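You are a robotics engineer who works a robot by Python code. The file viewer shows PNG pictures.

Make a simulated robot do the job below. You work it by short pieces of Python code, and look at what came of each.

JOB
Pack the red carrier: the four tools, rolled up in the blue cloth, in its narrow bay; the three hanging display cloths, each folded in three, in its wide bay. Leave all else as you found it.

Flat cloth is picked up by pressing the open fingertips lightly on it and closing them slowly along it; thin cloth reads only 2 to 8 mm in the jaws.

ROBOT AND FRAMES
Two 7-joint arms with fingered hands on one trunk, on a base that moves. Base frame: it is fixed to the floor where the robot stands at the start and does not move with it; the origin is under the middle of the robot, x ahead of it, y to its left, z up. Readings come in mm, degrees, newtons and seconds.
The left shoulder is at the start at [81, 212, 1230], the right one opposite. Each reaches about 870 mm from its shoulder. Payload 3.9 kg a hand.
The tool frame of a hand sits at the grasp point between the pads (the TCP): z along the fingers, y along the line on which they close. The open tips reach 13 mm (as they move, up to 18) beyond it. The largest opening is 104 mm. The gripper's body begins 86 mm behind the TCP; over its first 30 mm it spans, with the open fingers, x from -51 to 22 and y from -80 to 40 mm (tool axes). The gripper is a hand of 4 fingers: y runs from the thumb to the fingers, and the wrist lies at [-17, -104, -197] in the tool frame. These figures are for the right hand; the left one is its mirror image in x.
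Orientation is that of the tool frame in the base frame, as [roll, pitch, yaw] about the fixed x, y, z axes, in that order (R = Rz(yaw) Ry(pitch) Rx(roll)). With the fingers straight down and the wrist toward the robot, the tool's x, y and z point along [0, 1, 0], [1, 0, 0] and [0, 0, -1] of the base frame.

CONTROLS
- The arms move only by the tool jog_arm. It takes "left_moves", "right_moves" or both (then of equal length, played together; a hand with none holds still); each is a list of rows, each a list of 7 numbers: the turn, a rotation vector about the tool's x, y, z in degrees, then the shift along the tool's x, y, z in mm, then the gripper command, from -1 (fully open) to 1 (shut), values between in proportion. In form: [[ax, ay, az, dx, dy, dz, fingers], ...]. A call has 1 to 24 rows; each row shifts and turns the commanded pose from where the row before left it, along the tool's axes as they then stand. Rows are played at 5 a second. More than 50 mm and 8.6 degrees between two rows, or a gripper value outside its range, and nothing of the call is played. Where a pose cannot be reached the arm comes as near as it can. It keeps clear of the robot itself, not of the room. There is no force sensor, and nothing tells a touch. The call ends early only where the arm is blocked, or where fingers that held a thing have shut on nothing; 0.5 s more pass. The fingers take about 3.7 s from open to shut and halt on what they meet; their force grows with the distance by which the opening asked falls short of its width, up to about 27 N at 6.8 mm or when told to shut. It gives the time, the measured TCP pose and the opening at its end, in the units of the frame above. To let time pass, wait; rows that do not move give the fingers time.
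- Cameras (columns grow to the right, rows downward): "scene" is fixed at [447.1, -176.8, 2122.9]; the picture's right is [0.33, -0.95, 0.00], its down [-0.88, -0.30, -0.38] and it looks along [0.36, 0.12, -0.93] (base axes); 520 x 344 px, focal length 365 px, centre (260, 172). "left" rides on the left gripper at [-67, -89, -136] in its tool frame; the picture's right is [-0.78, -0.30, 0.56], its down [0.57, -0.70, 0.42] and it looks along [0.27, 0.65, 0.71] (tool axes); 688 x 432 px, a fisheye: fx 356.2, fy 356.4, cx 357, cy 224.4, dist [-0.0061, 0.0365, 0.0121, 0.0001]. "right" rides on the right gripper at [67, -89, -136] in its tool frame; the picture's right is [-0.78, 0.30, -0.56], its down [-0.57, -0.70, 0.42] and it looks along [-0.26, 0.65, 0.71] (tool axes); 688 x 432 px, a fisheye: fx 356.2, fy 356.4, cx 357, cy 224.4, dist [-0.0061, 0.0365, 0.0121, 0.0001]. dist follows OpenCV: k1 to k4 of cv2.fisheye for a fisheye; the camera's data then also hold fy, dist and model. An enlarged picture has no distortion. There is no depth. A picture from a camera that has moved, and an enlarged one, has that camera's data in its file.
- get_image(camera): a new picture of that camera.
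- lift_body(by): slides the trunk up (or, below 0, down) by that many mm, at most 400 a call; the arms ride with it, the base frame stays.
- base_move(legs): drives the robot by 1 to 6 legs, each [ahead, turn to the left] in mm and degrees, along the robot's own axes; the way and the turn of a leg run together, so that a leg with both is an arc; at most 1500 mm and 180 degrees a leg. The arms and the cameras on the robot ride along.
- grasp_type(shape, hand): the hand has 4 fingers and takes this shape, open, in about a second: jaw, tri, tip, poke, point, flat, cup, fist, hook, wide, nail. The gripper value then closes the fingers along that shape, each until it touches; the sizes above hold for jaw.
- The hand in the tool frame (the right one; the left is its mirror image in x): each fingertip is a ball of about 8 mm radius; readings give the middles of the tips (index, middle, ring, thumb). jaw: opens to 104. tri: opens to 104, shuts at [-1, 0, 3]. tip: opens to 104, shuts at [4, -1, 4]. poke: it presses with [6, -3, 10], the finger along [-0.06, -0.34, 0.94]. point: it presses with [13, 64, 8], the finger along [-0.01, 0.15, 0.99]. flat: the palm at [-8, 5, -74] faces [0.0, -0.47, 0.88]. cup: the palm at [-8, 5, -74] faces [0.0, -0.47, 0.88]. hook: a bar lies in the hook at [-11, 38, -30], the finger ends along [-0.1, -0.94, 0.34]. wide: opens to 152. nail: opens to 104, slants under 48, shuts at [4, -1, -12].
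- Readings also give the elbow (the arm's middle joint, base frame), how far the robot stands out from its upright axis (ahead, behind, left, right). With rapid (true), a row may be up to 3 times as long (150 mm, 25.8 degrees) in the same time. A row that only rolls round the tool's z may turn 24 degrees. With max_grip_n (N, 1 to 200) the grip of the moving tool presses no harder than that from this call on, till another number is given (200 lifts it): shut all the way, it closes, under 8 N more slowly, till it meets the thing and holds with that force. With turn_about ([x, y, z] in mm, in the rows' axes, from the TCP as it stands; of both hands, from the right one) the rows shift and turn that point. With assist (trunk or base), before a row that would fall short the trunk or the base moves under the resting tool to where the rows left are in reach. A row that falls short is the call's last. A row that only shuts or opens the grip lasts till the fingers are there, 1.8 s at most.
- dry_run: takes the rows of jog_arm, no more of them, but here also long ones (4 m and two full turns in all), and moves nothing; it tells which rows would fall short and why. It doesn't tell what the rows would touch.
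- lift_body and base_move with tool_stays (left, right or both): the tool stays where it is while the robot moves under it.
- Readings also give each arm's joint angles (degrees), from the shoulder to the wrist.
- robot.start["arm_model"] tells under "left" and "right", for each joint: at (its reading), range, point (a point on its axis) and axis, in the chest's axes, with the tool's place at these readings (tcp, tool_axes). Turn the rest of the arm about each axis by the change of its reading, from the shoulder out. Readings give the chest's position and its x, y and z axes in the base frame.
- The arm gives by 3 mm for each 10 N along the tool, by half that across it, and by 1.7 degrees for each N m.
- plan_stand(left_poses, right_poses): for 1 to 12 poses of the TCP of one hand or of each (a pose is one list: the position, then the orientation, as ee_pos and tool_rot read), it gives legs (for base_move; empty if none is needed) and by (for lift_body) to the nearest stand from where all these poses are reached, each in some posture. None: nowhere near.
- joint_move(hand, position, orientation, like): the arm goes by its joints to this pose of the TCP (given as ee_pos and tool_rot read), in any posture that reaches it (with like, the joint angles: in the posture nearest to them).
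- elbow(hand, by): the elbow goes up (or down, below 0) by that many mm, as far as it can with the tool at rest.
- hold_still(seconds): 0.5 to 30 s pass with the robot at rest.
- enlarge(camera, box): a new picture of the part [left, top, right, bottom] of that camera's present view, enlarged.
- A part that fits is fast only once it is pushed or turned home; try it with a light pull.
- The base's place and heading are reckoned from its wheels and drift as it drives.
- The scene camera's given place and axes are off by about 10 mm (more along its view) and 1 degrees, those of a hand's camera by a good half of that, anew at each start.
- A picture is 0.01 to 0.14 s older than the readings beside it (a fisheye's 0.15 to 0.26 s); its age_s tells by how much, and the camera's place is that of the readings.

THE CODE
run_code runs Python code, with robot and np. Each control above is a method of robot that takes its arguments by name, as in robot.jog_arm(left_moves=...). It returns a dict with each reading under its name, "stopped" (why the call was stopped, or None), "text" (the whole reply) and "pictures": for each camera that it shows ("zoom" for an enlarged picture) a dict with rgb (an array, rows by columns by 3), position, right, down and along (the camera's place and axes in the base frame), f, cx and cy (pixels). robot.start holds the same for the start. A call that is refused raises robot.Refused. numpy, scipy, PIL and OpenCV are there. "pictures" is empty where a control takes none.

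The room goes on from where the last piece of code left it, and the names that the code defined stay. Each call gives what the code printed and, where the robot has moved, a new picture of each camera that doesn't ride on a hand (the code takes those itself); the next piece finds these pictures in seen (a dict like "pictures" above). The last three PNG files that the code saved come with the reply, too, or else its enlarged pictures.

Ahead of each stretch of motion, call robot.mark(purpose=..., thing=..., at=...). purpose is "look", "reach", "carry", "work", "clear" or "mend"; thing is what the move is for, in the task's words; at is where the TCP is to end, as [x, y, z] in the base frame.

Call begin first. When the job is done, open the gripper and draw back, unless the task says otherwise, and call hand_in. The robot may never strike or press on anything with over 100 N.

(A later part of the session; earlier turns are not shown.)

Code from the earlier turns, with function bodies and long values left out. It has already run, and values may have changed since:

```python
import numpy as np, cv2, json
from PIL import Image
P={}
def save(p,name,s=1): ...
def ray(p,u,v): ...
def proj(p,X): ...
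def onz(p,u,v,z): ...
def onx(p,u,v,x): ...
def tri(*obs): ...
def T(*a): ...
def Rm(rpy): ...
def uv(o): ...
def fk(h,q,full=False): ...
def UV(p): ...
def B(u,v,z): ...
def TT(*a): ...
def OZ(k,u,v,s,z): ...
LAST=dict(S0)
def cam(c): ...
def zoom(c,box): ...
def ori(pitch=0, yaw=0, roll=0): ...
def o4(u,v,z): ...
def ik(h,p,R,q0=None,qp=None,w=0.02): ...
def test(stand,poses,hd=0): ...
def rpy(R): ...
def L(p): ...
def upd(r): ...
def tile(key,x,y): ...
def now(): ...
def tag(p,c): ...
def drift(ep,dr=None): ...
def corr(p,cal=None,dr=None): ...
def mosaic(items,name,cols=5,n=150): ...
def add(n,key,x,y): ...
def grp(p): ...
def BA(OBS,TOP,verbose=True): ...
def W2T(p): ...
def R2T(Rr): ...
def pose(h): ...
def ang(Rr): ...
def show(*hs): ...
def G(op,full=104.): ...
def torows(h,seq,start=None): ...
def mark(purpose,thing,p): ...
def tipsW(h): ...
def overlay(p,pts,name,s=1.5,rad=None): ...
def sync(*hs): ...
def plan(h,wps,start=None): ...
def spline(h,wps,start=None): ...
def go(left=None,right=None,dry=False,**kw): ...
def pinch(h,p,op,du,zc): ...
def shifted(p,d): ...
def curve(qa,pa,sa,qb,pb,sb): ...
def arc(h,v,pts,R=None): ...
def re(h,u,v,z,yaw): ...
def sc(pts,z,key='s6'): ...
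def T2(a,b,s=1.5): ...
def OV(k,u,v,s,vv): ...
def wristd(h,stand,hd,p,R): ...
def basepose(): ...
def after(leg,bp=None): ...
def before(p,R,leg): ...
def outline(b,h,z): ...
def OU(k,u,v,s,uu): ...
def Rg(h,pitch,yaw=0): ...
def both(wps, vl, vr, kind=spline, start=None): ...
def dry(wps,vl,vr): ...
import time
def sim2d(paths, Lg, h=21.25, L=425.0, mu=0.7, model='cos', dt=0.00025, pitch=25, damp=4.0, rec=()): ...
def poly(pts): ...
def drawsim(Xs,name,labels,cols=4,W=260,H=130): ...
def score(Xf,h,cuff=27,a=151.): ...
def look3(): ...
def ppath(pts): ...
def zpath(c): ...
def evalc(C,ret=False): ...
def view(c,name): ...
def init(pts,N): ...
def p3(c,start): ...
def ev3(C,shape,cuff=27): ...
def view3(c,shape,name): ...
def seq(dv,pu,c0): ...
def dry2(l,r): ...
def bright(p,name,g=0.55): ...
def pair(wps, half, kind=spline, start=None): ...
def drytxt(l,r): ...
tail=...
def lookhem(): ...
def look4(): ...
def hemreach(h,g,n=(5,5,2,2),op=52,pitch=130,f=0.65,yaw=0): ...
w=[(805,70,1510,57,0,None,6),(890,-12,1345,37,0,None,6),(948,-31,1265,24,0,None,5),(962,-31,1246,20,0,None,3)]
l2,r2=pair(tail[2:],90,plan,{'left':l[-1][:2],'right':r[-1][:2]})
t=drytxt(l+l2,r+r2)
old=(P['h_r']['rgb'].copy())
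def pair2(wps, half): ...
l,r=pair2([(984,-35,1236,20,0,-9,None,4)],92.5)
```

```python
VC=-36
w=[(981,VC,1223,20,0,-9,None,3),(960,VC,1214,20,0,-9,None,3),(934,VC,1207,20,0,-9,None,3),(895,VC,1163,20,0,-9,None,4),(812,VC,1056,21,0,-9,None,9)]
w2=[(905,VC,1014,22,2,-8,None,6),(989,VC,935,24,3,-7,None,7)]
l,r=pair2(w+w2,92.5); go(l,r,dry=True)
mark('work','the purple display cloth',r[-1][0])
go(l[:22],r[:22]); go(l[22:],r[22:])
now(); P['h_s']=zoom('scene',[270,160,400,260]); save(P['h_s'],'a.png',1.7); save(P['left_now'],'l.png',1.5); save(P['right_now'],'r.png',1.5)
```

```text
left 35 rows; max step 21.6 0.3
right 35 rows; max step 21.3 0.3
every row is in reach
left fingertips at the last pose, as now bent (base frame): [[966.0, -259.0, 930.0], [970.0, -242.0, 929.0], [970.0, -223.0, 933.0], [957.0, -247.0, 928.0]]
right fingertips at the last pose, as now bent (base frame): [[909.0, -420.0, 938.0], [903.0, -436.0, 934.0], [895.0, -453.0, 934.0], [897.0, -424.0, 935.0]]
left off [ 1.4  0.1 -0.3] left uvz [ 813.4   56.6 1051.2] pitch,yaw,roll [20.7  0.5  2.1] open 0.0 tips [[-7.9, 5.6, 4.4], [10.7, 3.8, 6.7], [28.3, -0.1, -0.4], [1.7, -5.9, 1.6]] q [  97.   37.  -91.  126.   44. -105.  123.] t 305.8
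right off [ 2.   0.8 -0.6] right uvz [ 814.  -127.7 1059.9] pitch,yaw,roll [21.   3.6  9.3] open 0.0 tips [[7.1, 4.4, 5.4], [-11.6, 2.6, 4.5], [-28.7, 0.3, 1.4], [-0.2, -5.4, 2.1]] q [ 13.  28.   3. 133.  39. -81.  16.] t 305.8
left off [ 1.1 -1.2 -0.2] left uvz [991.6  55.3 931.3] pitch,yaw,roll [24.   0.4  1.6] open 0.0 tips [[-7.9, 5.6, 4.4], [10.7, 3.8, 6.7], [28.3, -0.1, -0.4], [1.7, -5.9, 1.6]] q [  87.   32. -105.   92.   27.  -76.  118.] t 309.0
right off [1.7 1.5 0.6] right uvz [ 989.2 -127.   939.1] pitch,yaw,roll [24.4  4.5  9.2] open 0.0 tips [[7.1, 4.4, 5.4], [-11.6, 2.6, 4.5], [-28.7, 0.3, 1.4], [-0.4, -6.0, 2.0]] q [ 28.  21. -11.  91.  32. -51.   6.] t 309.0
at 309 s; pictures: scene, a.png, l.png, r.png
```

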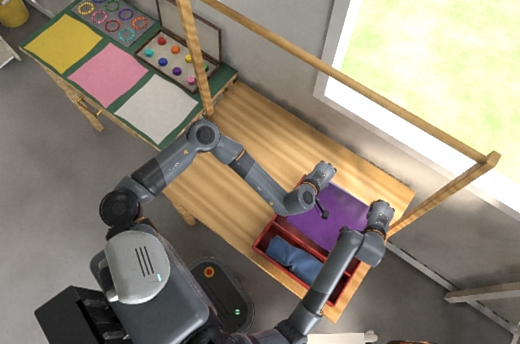

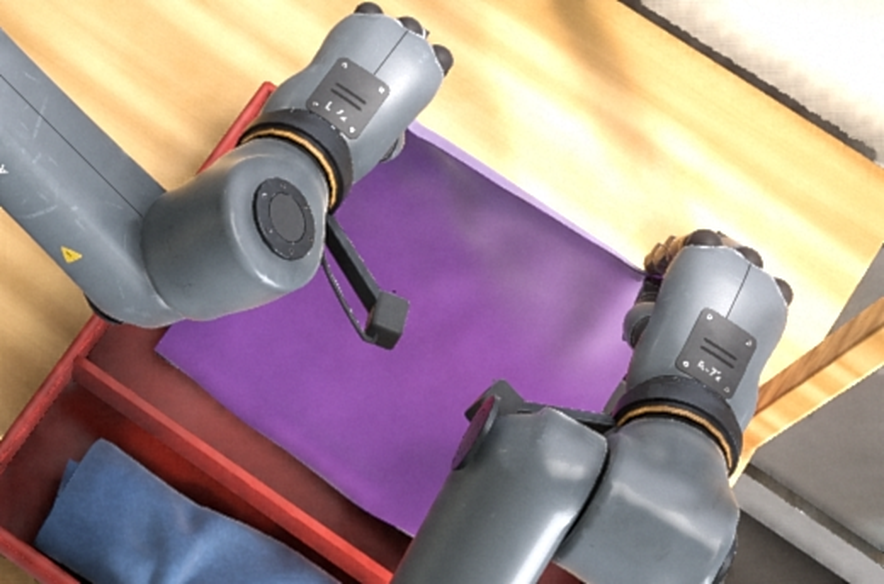

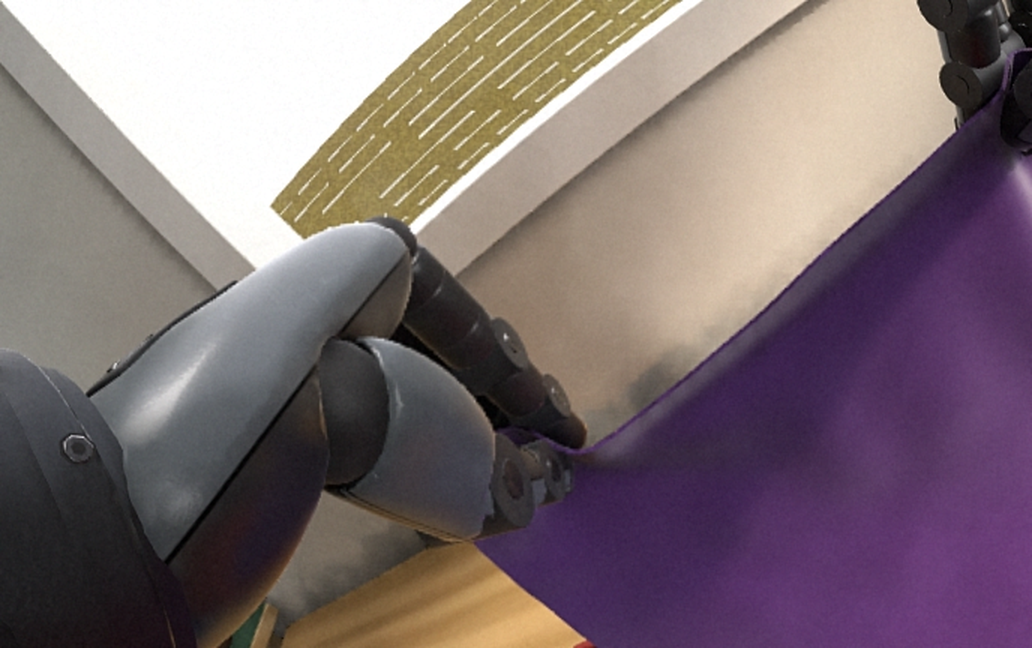

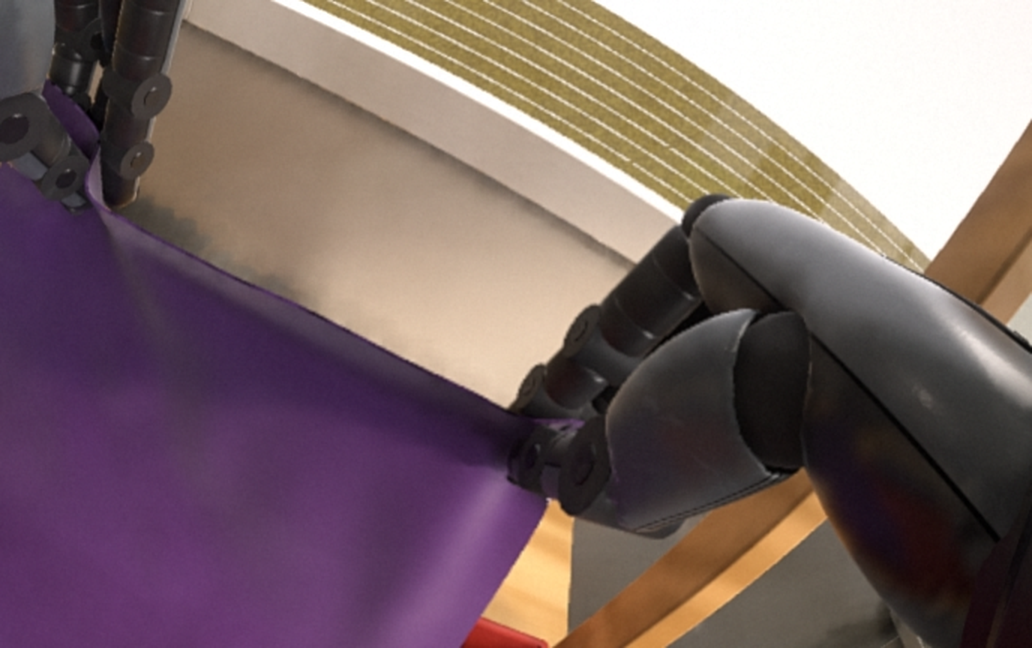

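```python
now(); P['h_s']=zoom('scene',[270,160,400,260])
P['h_r']=zoom('right',[0,200,330,432]); P['h_l']=zoom('left',[358,200,688,432]); save(P['h_r'],'r.png'); save(P['h_l'],'l.png'); bright(zoom('scene',[275,205,355,270]),'a.png',0.7)
for z in (774,786): print(z,'fold',[tuple(OZ('h_s',a,b,1.7,z)[:2].round().tolist()) for a,b in [(154,349),(230,409),(290,451),(350,498),(413,536)]])
```

```text
774 fold [(816.0, 101.0), (812.0, 39.0), (813.0, -7.0), (811.0, -54.0), (815.0, -99.0)]
786 fold [(813.0, 100.0), (810.0, 38.0), (810.0, -7.0), (808.0, -54.0), (812.0, -98.0)]
at 310 s; pictures: r.png, l.png, a.png
```

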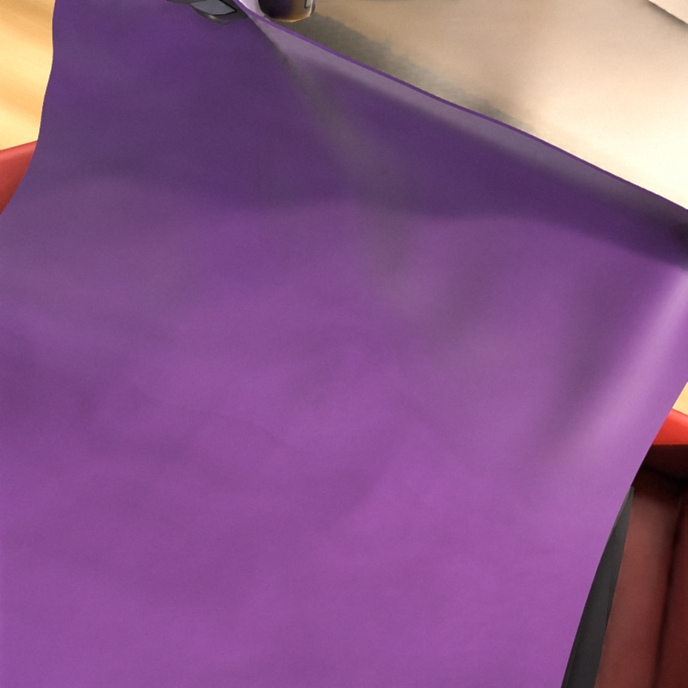

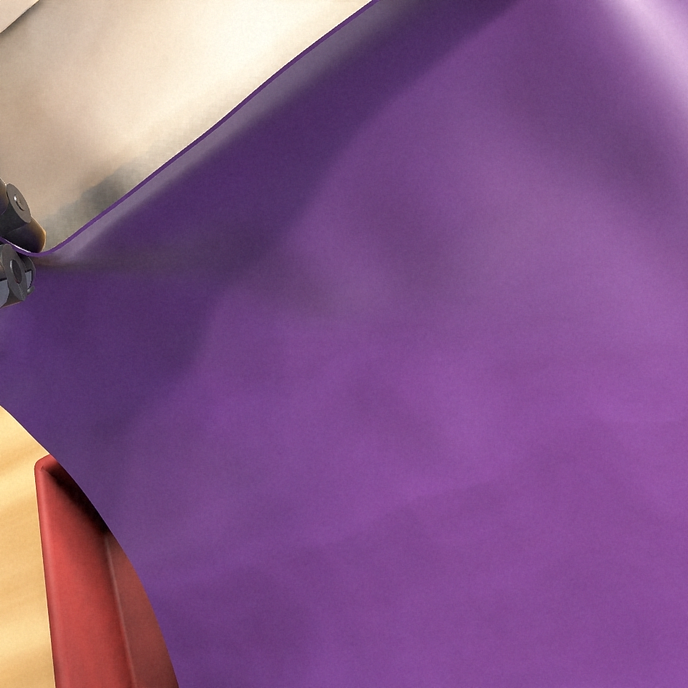

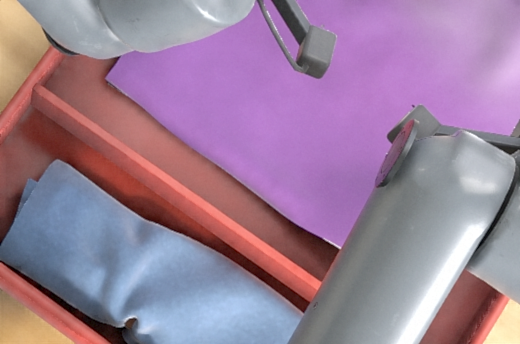

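```python
for vv in (100,108): print('R',vv,[tuple(OV('h_r',a,b,1,vv)[[0,2]].round().tolist()) for a,b in [(54,0),(50,75),(38,140),(20,182),(0,213)]])
for vv in (92,100): print('L',vv,[tuple(OV('h_l',a,b,1,vv)[[0,2]].round().tolist()) for a,b in [(0,405),(50,455),(105,527),(140,585),(160,635),(176,688)]])
for vv in (-140,-148): print('RR',vv,[tuple(OV('h_r',a,b,1,vv)[[0,2]].round().tolist()) for a,b in [(688,382),(655,440),(632,487),(605,550),(580,620),(561,688)]])
print('carrier L',OZ('h_l',37,462,1,814))
```

```text
R 100 [(977.0, 907.0), (973.0, 880.0), (968.0, 855.0), (962.0, 839.0), (956.0, 829.0)]
R 108 [(982.0, 902.0), (978.0, 874.0), (973.0, 848.0), (967.0, 831.0), (961.0, 820.0)]
L 92 [(967.0, 892.0), (961.0, 862.0), (946.0, 831.0), (933.0, 813.0), (921.0, 806.0), (908.0, 804.0)]
L 100 [(976.0, 882.0), (968.0, 850.0), (953.0, 816.0), (939.0, 797.0), (926.0, 790.0), (912.0, 788.0)]
RR -140 [(964.0, 889.0), (953.0, 866.0), (943.0, 851.0), (928.0, 838.0), (912.0, 830.0), (897.0, 830.0)]
RR -148 [(980.0, 868.0), (968.0, 841.0), (956.0, 824.0), (939.0, 809.0), (920.0, 800.0), (903.0, 800.0)]
carrier L [991.8 132.5 814. ]
at 310 s; pictures: none, as the robot has not moved
```

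```python
w=[(984,VC,910,25,3,-7,None,3),(908,VC,846,26,6,-4,None,6),(853,VC,823,26,8,-1,None,5)]
l,r=pair2(w,92.5); t=drytxt(l,r); print(t)
if t=='every row is in reach':
    mark('work','the purple display cloth',r[-1][0]); go(l,r); look4()
```

```text
every row is in reach
left off [ 1.3  0.1 -0.1] left uvz [858.3  56.6 822.4] pitch,yaw,roll [25.9  0.5  1.7] open 0.0 tips [[-7.9, 5.6, 4.4], [10.7, 3.8, 6.7], [28.3, -0.1, -0.4], [1.7, -5.9, 1.6]] q [  77.   22. -113.   99.   16.  -93.  134.] t 312.8
right off [2.  2.1 0. ] right uvz [ 851.  -126.4  823.5] pitch,yaw,roll [26.4  4.5  9.2] open 0.0 tips [[7.1, 4.4, 5.4], [-11.6, 2.6, 4.5], [-28.7, 0.3, 1.4], [-0.4, -6.0, 2.0]] q [ -3.  22. -10. 109.  33. -39.  -2.] t 312.8
at 314 s; pictures: scene, l.png, r.png, a.png
```

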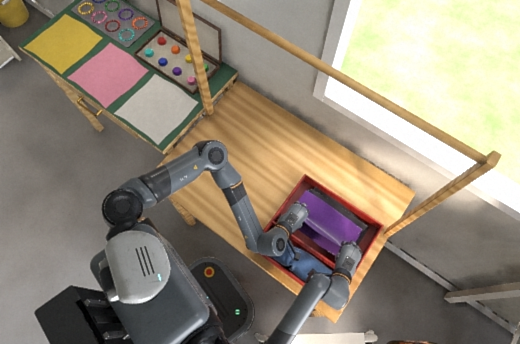

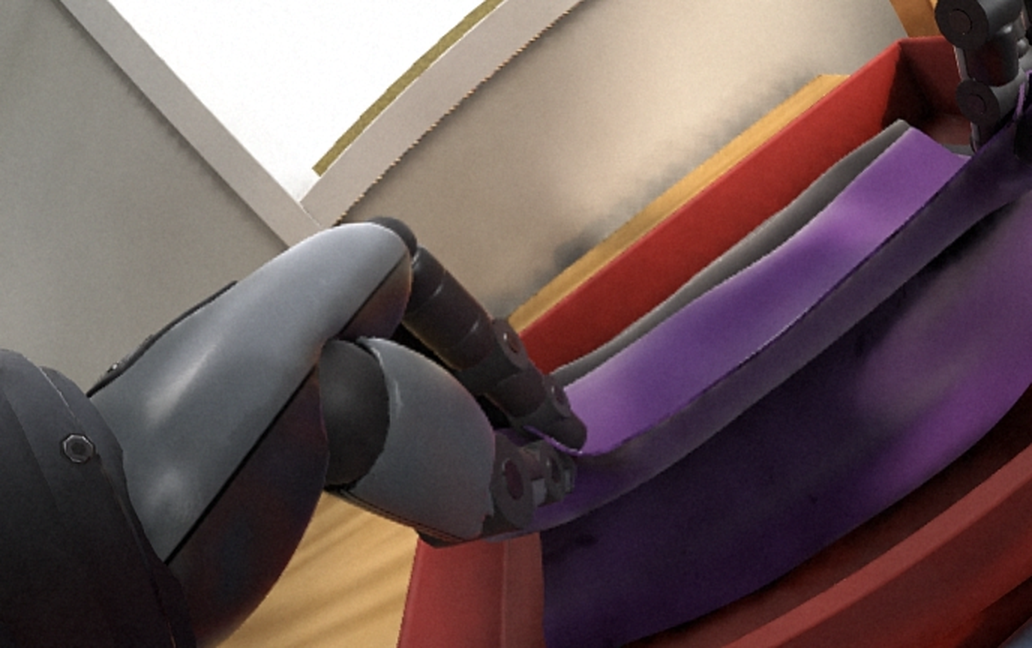

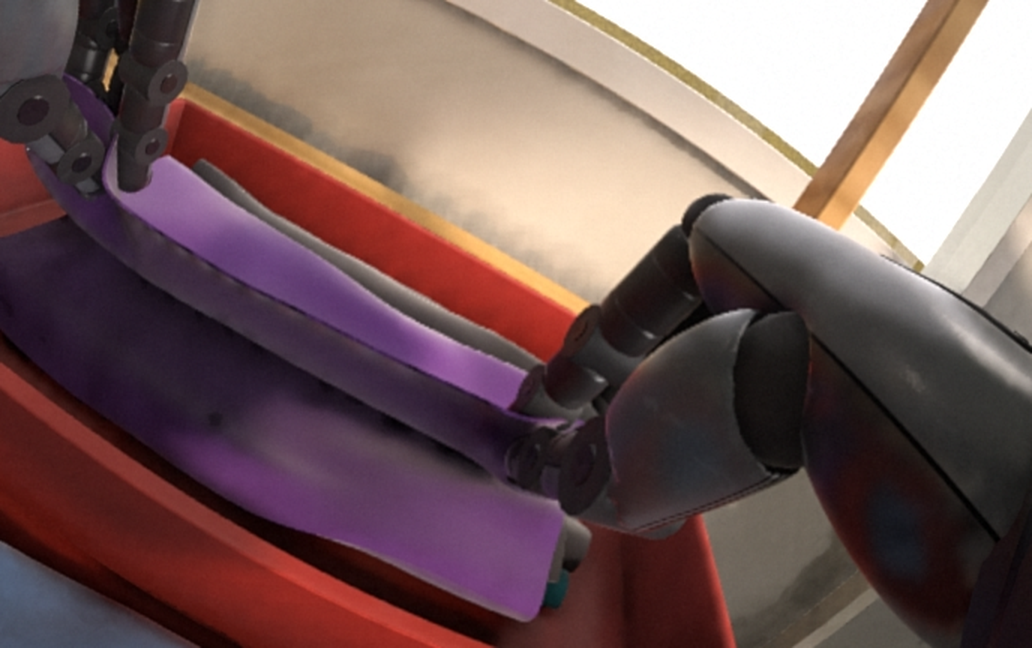

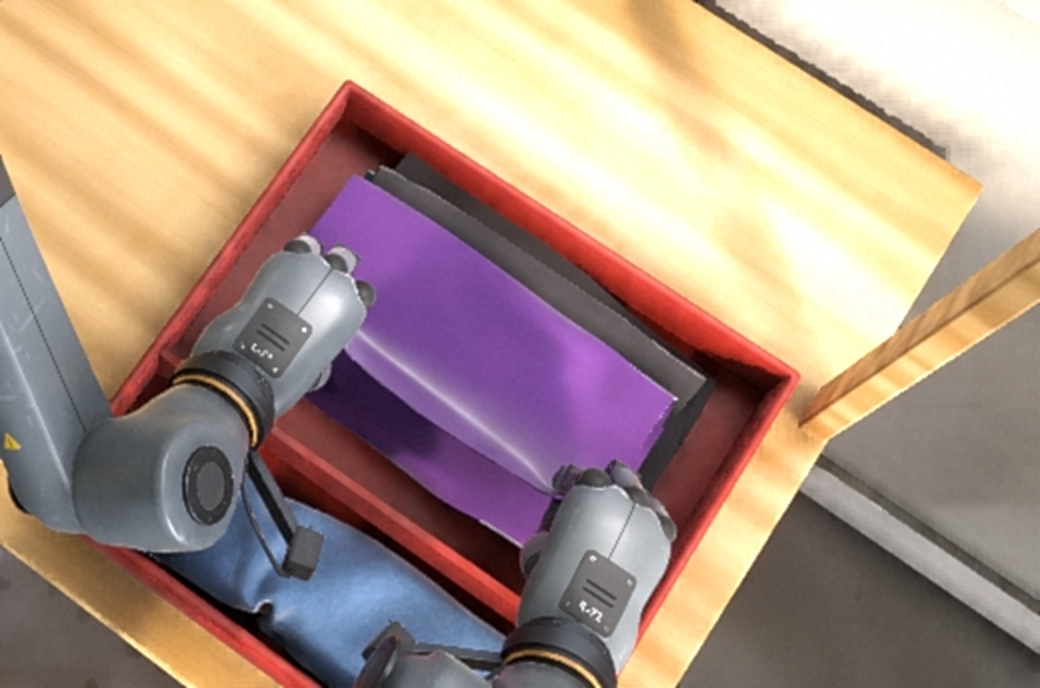

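```python
w=[(850,VC,822,26,8,0,G(16),3),(828,VC,833,26,6,0,None,3),(810,VC,862,27,3,0,G(30),2),(798,VC,915,28,0,0,G(52),2)]
l,r=pair2(w,92.5)
mark('clear','the purple display cloth',r[-1][0]); go(l,r); time.sleep(0.5); look4()
```

```text
left off [ 1.6 -0.  -0.4] left uvz [799.6  56.5 914.6] pitch,yaw,roll [27.9  0.7  1.5] open 50.7 tips [[-9.7, 32.5, 4.2], [10.6, 33.2, 4.4], [31.7, 33.8, 0.0], [-0.1, -35.0, 2.5]] q [  82.   25. -106.  116.   21. -109.  132.] t 316.3
right off [2.6 1.5 0.1] right uvz [ 800.6 -127.   915.1] pitch,yaw,roll [28.1  4.6  8.9] open 50.0 tips [[10.0, 33.2, 3.4], [-11.6, 32.9, 3.4], [-31.4, 32.9, 0.0], [-0.3, -34.7, 1.9]] q [-10.  26.  -5. 129.  33. -48.   4.] t 316.3
at 316 s; pictures: scene, l.png, r.png, a.png
```

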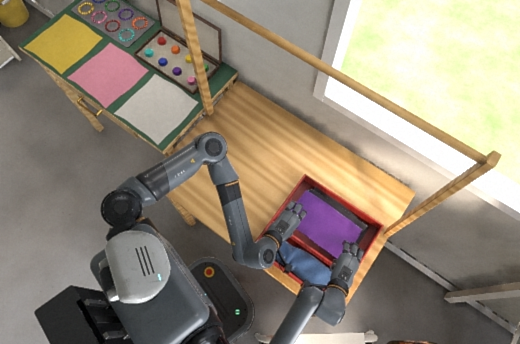

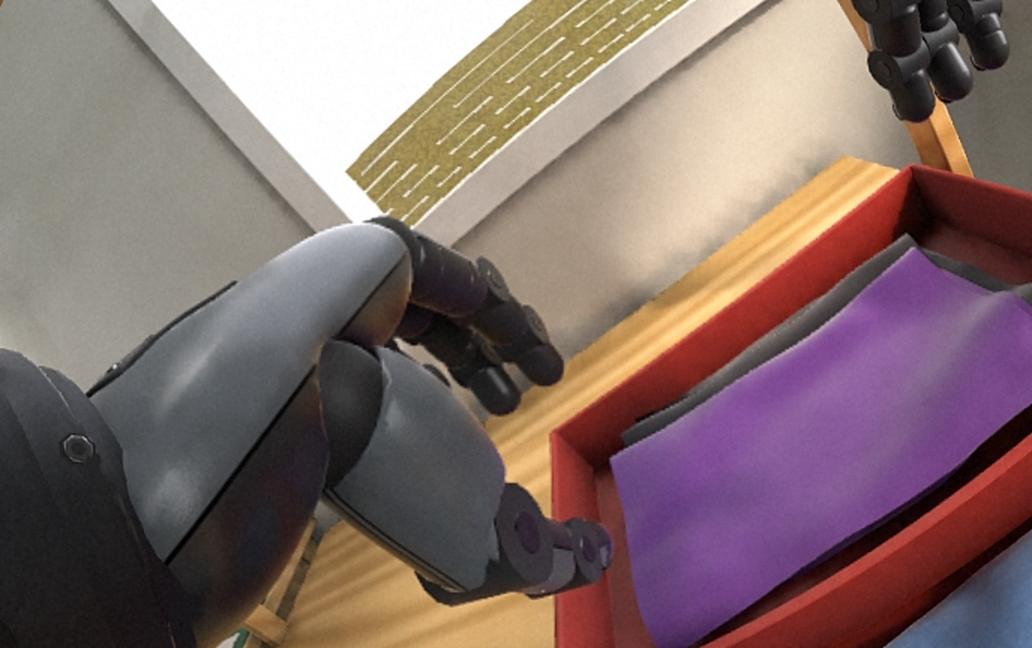

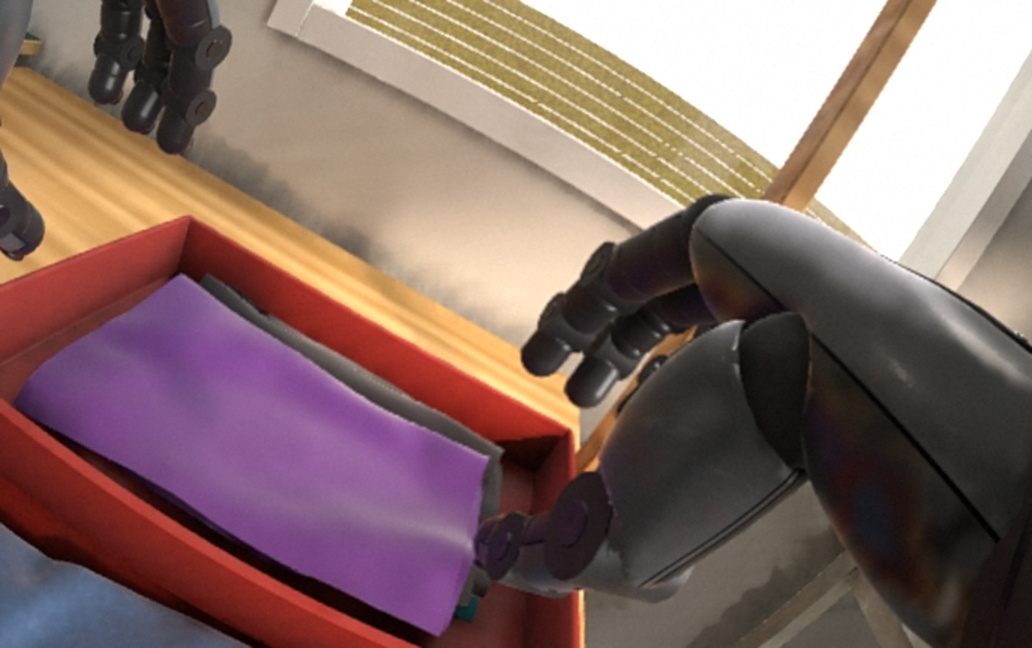

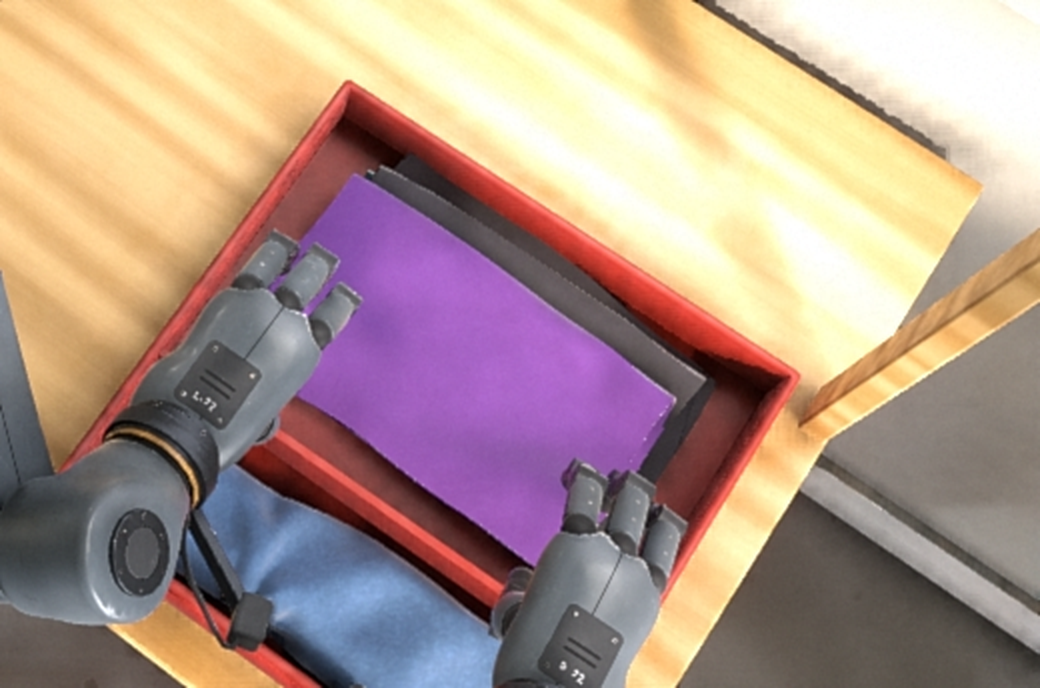

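```python
print('purple FL',TT(('h_s',354,174,2),('right_now',180,274,1.5)),'FR',TT(('h_s',674,397,2),('right_now',490,458,1.5)),'black FL',TT(('h_s',379,166,2),('right_now',207,275,1.5)),'black FR',TT(('h_s',707,377,2),('right_now',503,451,1.5)),'rim',TT(('h_s',348,81,2),('right_now',189,215,1.5)),TT(('h_s',798,376,2),('right_now',572,430,1.5)))
print('near',[tuple(OZ('h_s',a,b,2,782)[:2].round().tolist()) for a,b in [(299,398),(390,460),(470,522),(535,565)]],OZ('right_now',13,404,1.5,778),OZ('right_now',440,636,1.5,785))
bright(zoom('right',[230,270,400,432]),'r.png',0.6); bright(zoom('left',[350,260,520,432]),'l.png',0.6); bright(zoom('left',[540,120,688,300]),'a.png',0.6)
```

```text
purple FL (array([950.5, 103. , 796.6]), [0.3, 0.3]) FR (array([ 949.7, -148.2,  792. ]), [0.7, 0.7]) black FL (array([966.2,  91.4, 796.8]), [1.2, 1.2]) black FR (array([ 976.8, -159.3,  783.5]), [0.6, 0.6]) rim (array([997.6, 140.5, 814.3]), [1.0, 1.0]) (array([1002. , -201.7,  811.7]), [0.5, 0.5])
near [(807.0, 47.0), (809.0, -23.0), (806.0, -86.0), (808.0, -134.0)] [800.1  95.  778. ] [ 806.7 -146.1  785. ]
at 316 s; pictures: r.png, l.png, a.png
```

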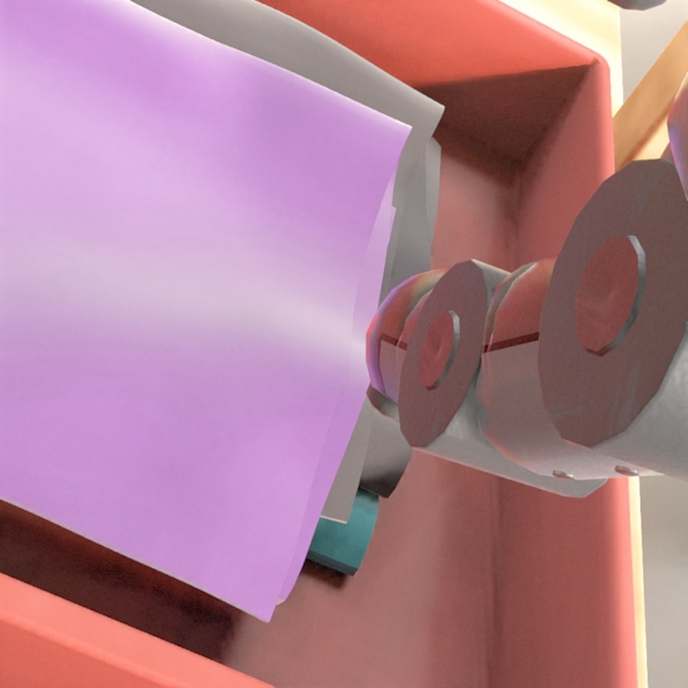

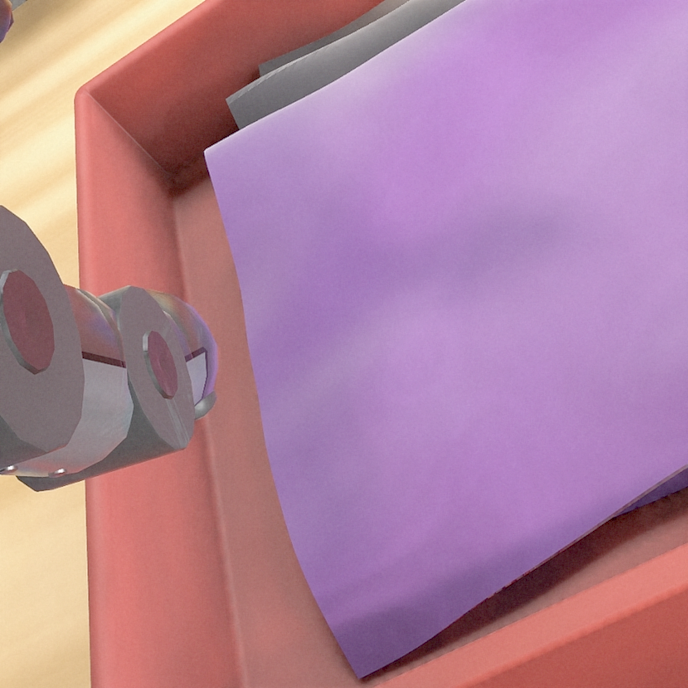

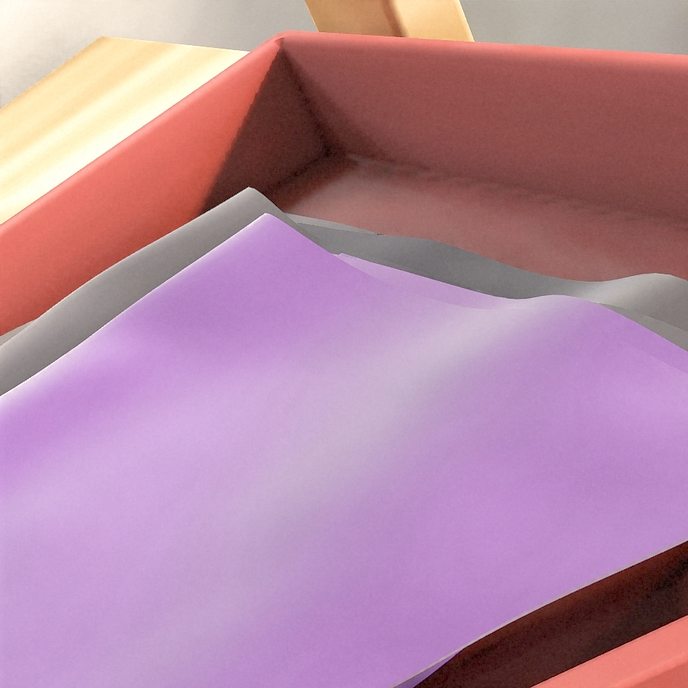

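```python
ll=spline('left',[((735,215,1010),ori(14,-28),-1,8)]); rr=spline('right',[((725,-225,1020),ori(8,12),-1,8)])
t=drytxt(ll,rr); print(t)
if t=='every row is in reach':
    mark('clear','the red carrier',rr[-1][0]); go(ll,rr); time.sleep(0.8)
    now(); save(P['left_now'],'l.png',1.5); save(P['right_now'],'r.png',1.5); P['f_s']=zoom('scene',[245,170,395,310]); save(P['f_s'],'a.png',2)
```

```text
left hand would fall short: row 7, 8 (row 7: the arm would meet the robot's body; short by 21.0 mm and 3.0 degrees; the last pose is in reach with the trunk moved by -50.0 mm
at 316 s; pictures: scene
```

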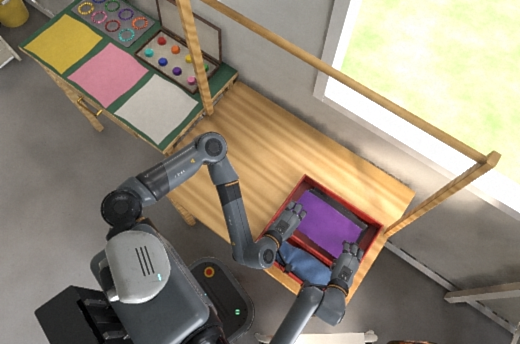

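```python
for pl_,Rl_ in (((785,235,965),ori(16,-30)),((800,240,960),ori(22,-25)),((810,230,960),ori(28,-15))):
    ll=spline('left',[(pl_,Rl_,-1,8)]); t=drytxt(ll,rr); print(t)
    if t=='every row is in reach': break
if t=='every row is in reach':
    mark('clear','the red carrier',rr[-1][0]); go(ll,rr); time.sleep(0.8)
    now(); save(P['left_now'],'l.png',1.5); save(P['right_now'],'r.png',1.5); P['f_s']=zoom('scene',[245,170,395,310]); save(P['f_s'],'a.png',2)
```

```text
left hand would fall short: row 8 (row 8: the arm would meet the robot's body; short by 22.0 mm and 4.0 degrees
left hand would fall short: row 8 (row 8: joint 4 at its end; short by 12.0 mm and 2.0 degrees
every row is in reach
left off [ 2.1  0.2 -0.4] left uvz [812.1 230.2 959.6] pitch,yaw,roll [ 27.9 -15.    0.1] open 95.8 tips [[-12.5, 58.7, 3.4], [12.1, 59.5, 4.4], [34.4, 60.2, 0.9], [0.2, -60.4, 1.1]] q [ 10.  59. -53. 144. -23. -76.  79.] t 319.4
right off [ 2.5  1.1 -0.5] right uvz [ 727.5 -223.9 1019.5] pitch,yaw,roll [ 8.  12.1  0. ] open 95.5 tips [[11.7, 54.3, 4.4], [-11.3, 59.8, 4.3], [-34.6, 58.5, 0.3], [0.4, -60.1, 1.5]] q [ -2.  50.  18. 132.  66. -80.  -0.] t 319.4
at 321 s; pictures: scene, l.png, r.png, a.png
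```

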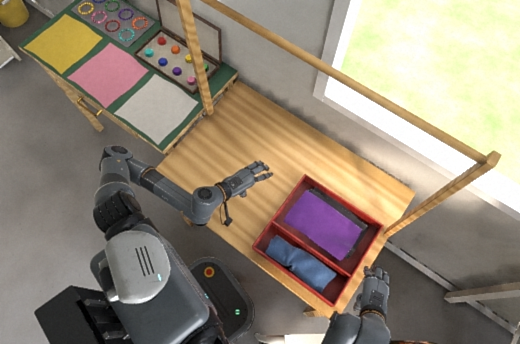

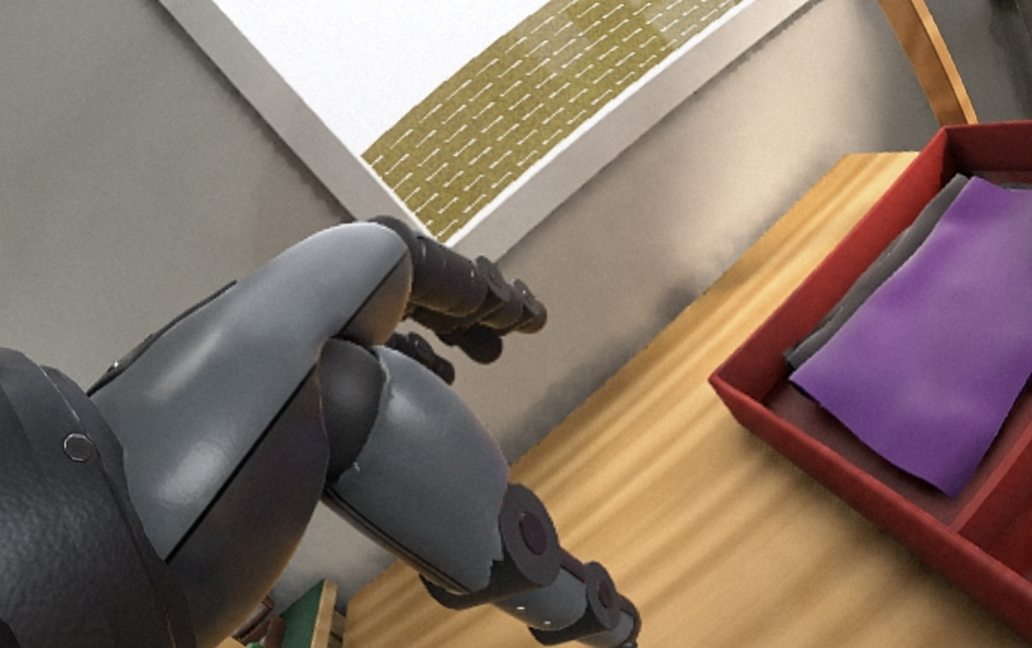

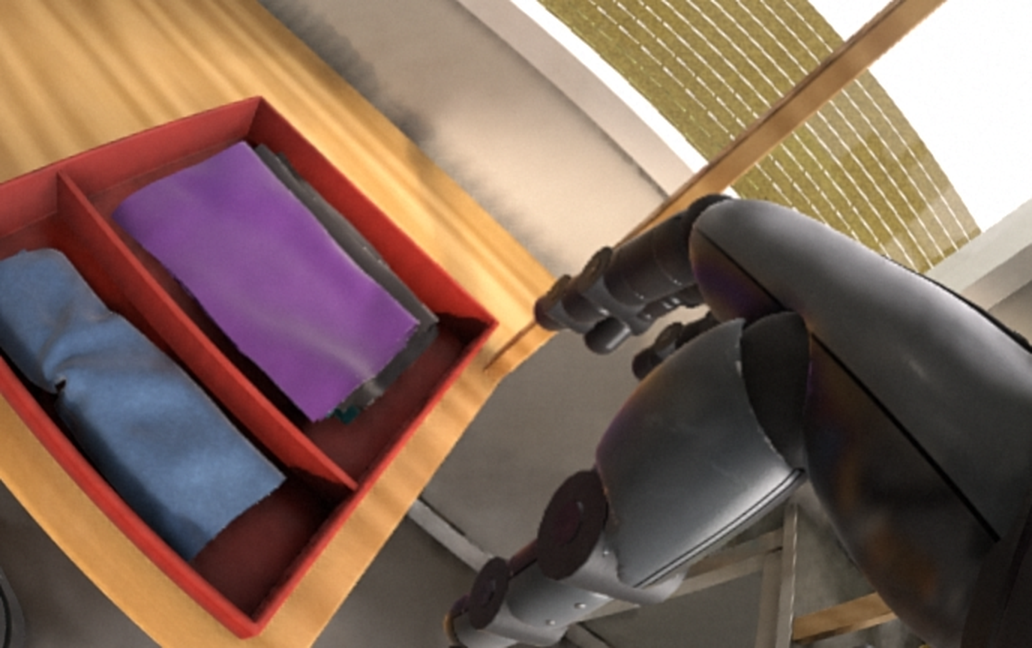

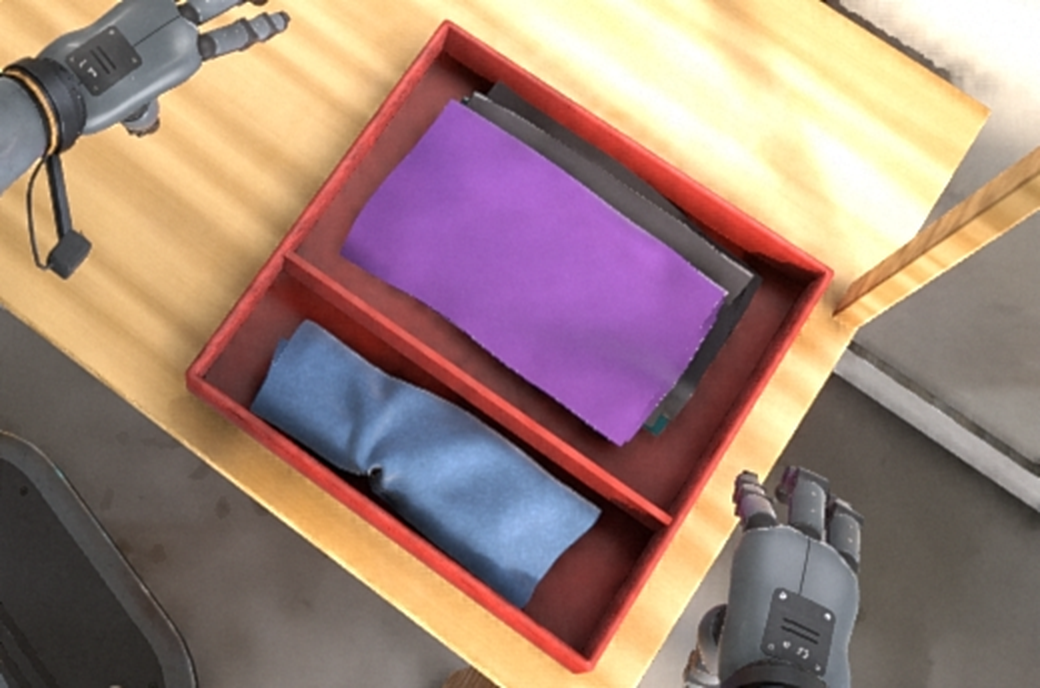

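```python
bright(zoom('right',[5,215,85,295]),'r.png',0.55); bright(zoom('right',[90,280,220,400]),'l.png',0.55)
a=robot.start['pictures']['scene']['rgb']; b=P['scene_now']['rgb']
Image.fromarray(np.hstack([a,b])).resize((1560,516),Image.LANCZOS).save('a.png')
```

```text
at 324 s; pictures: r.png, l.png, a.png
```

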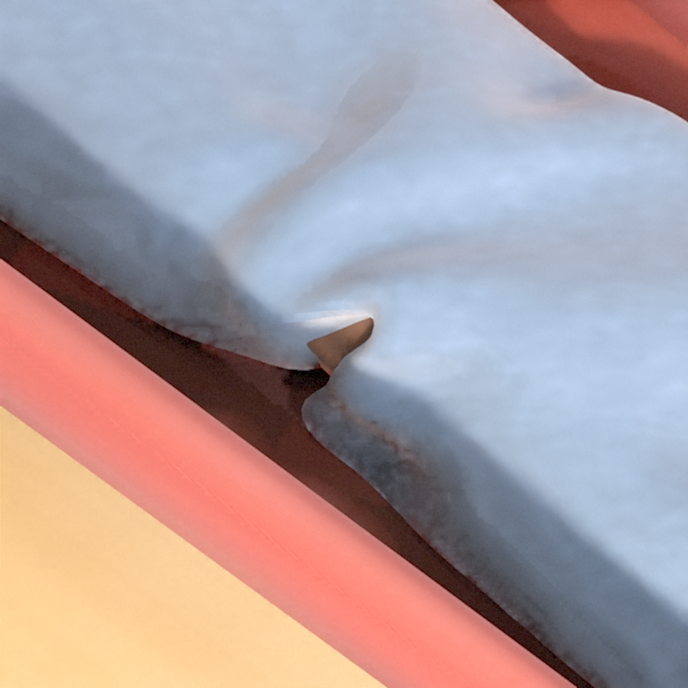

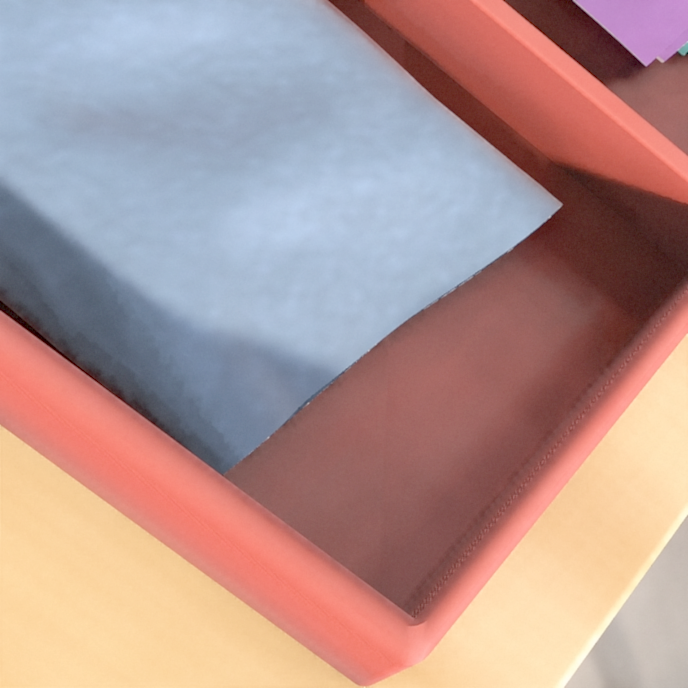

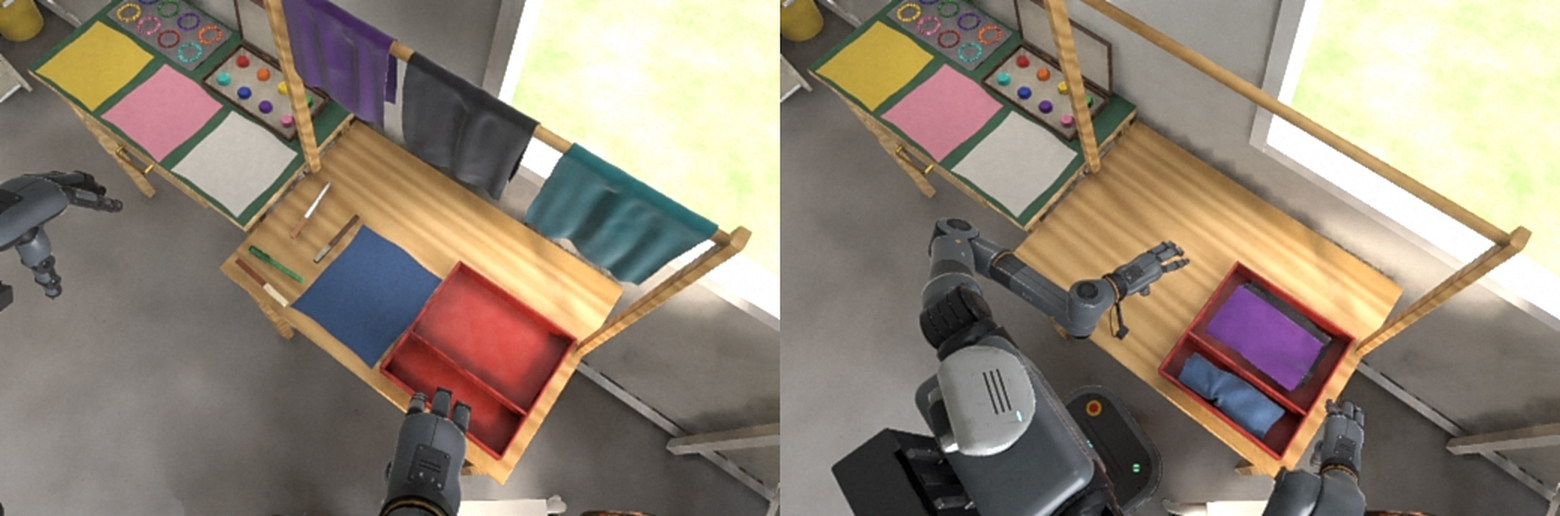

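Request:
hand_in()

```text
Handed in.
```

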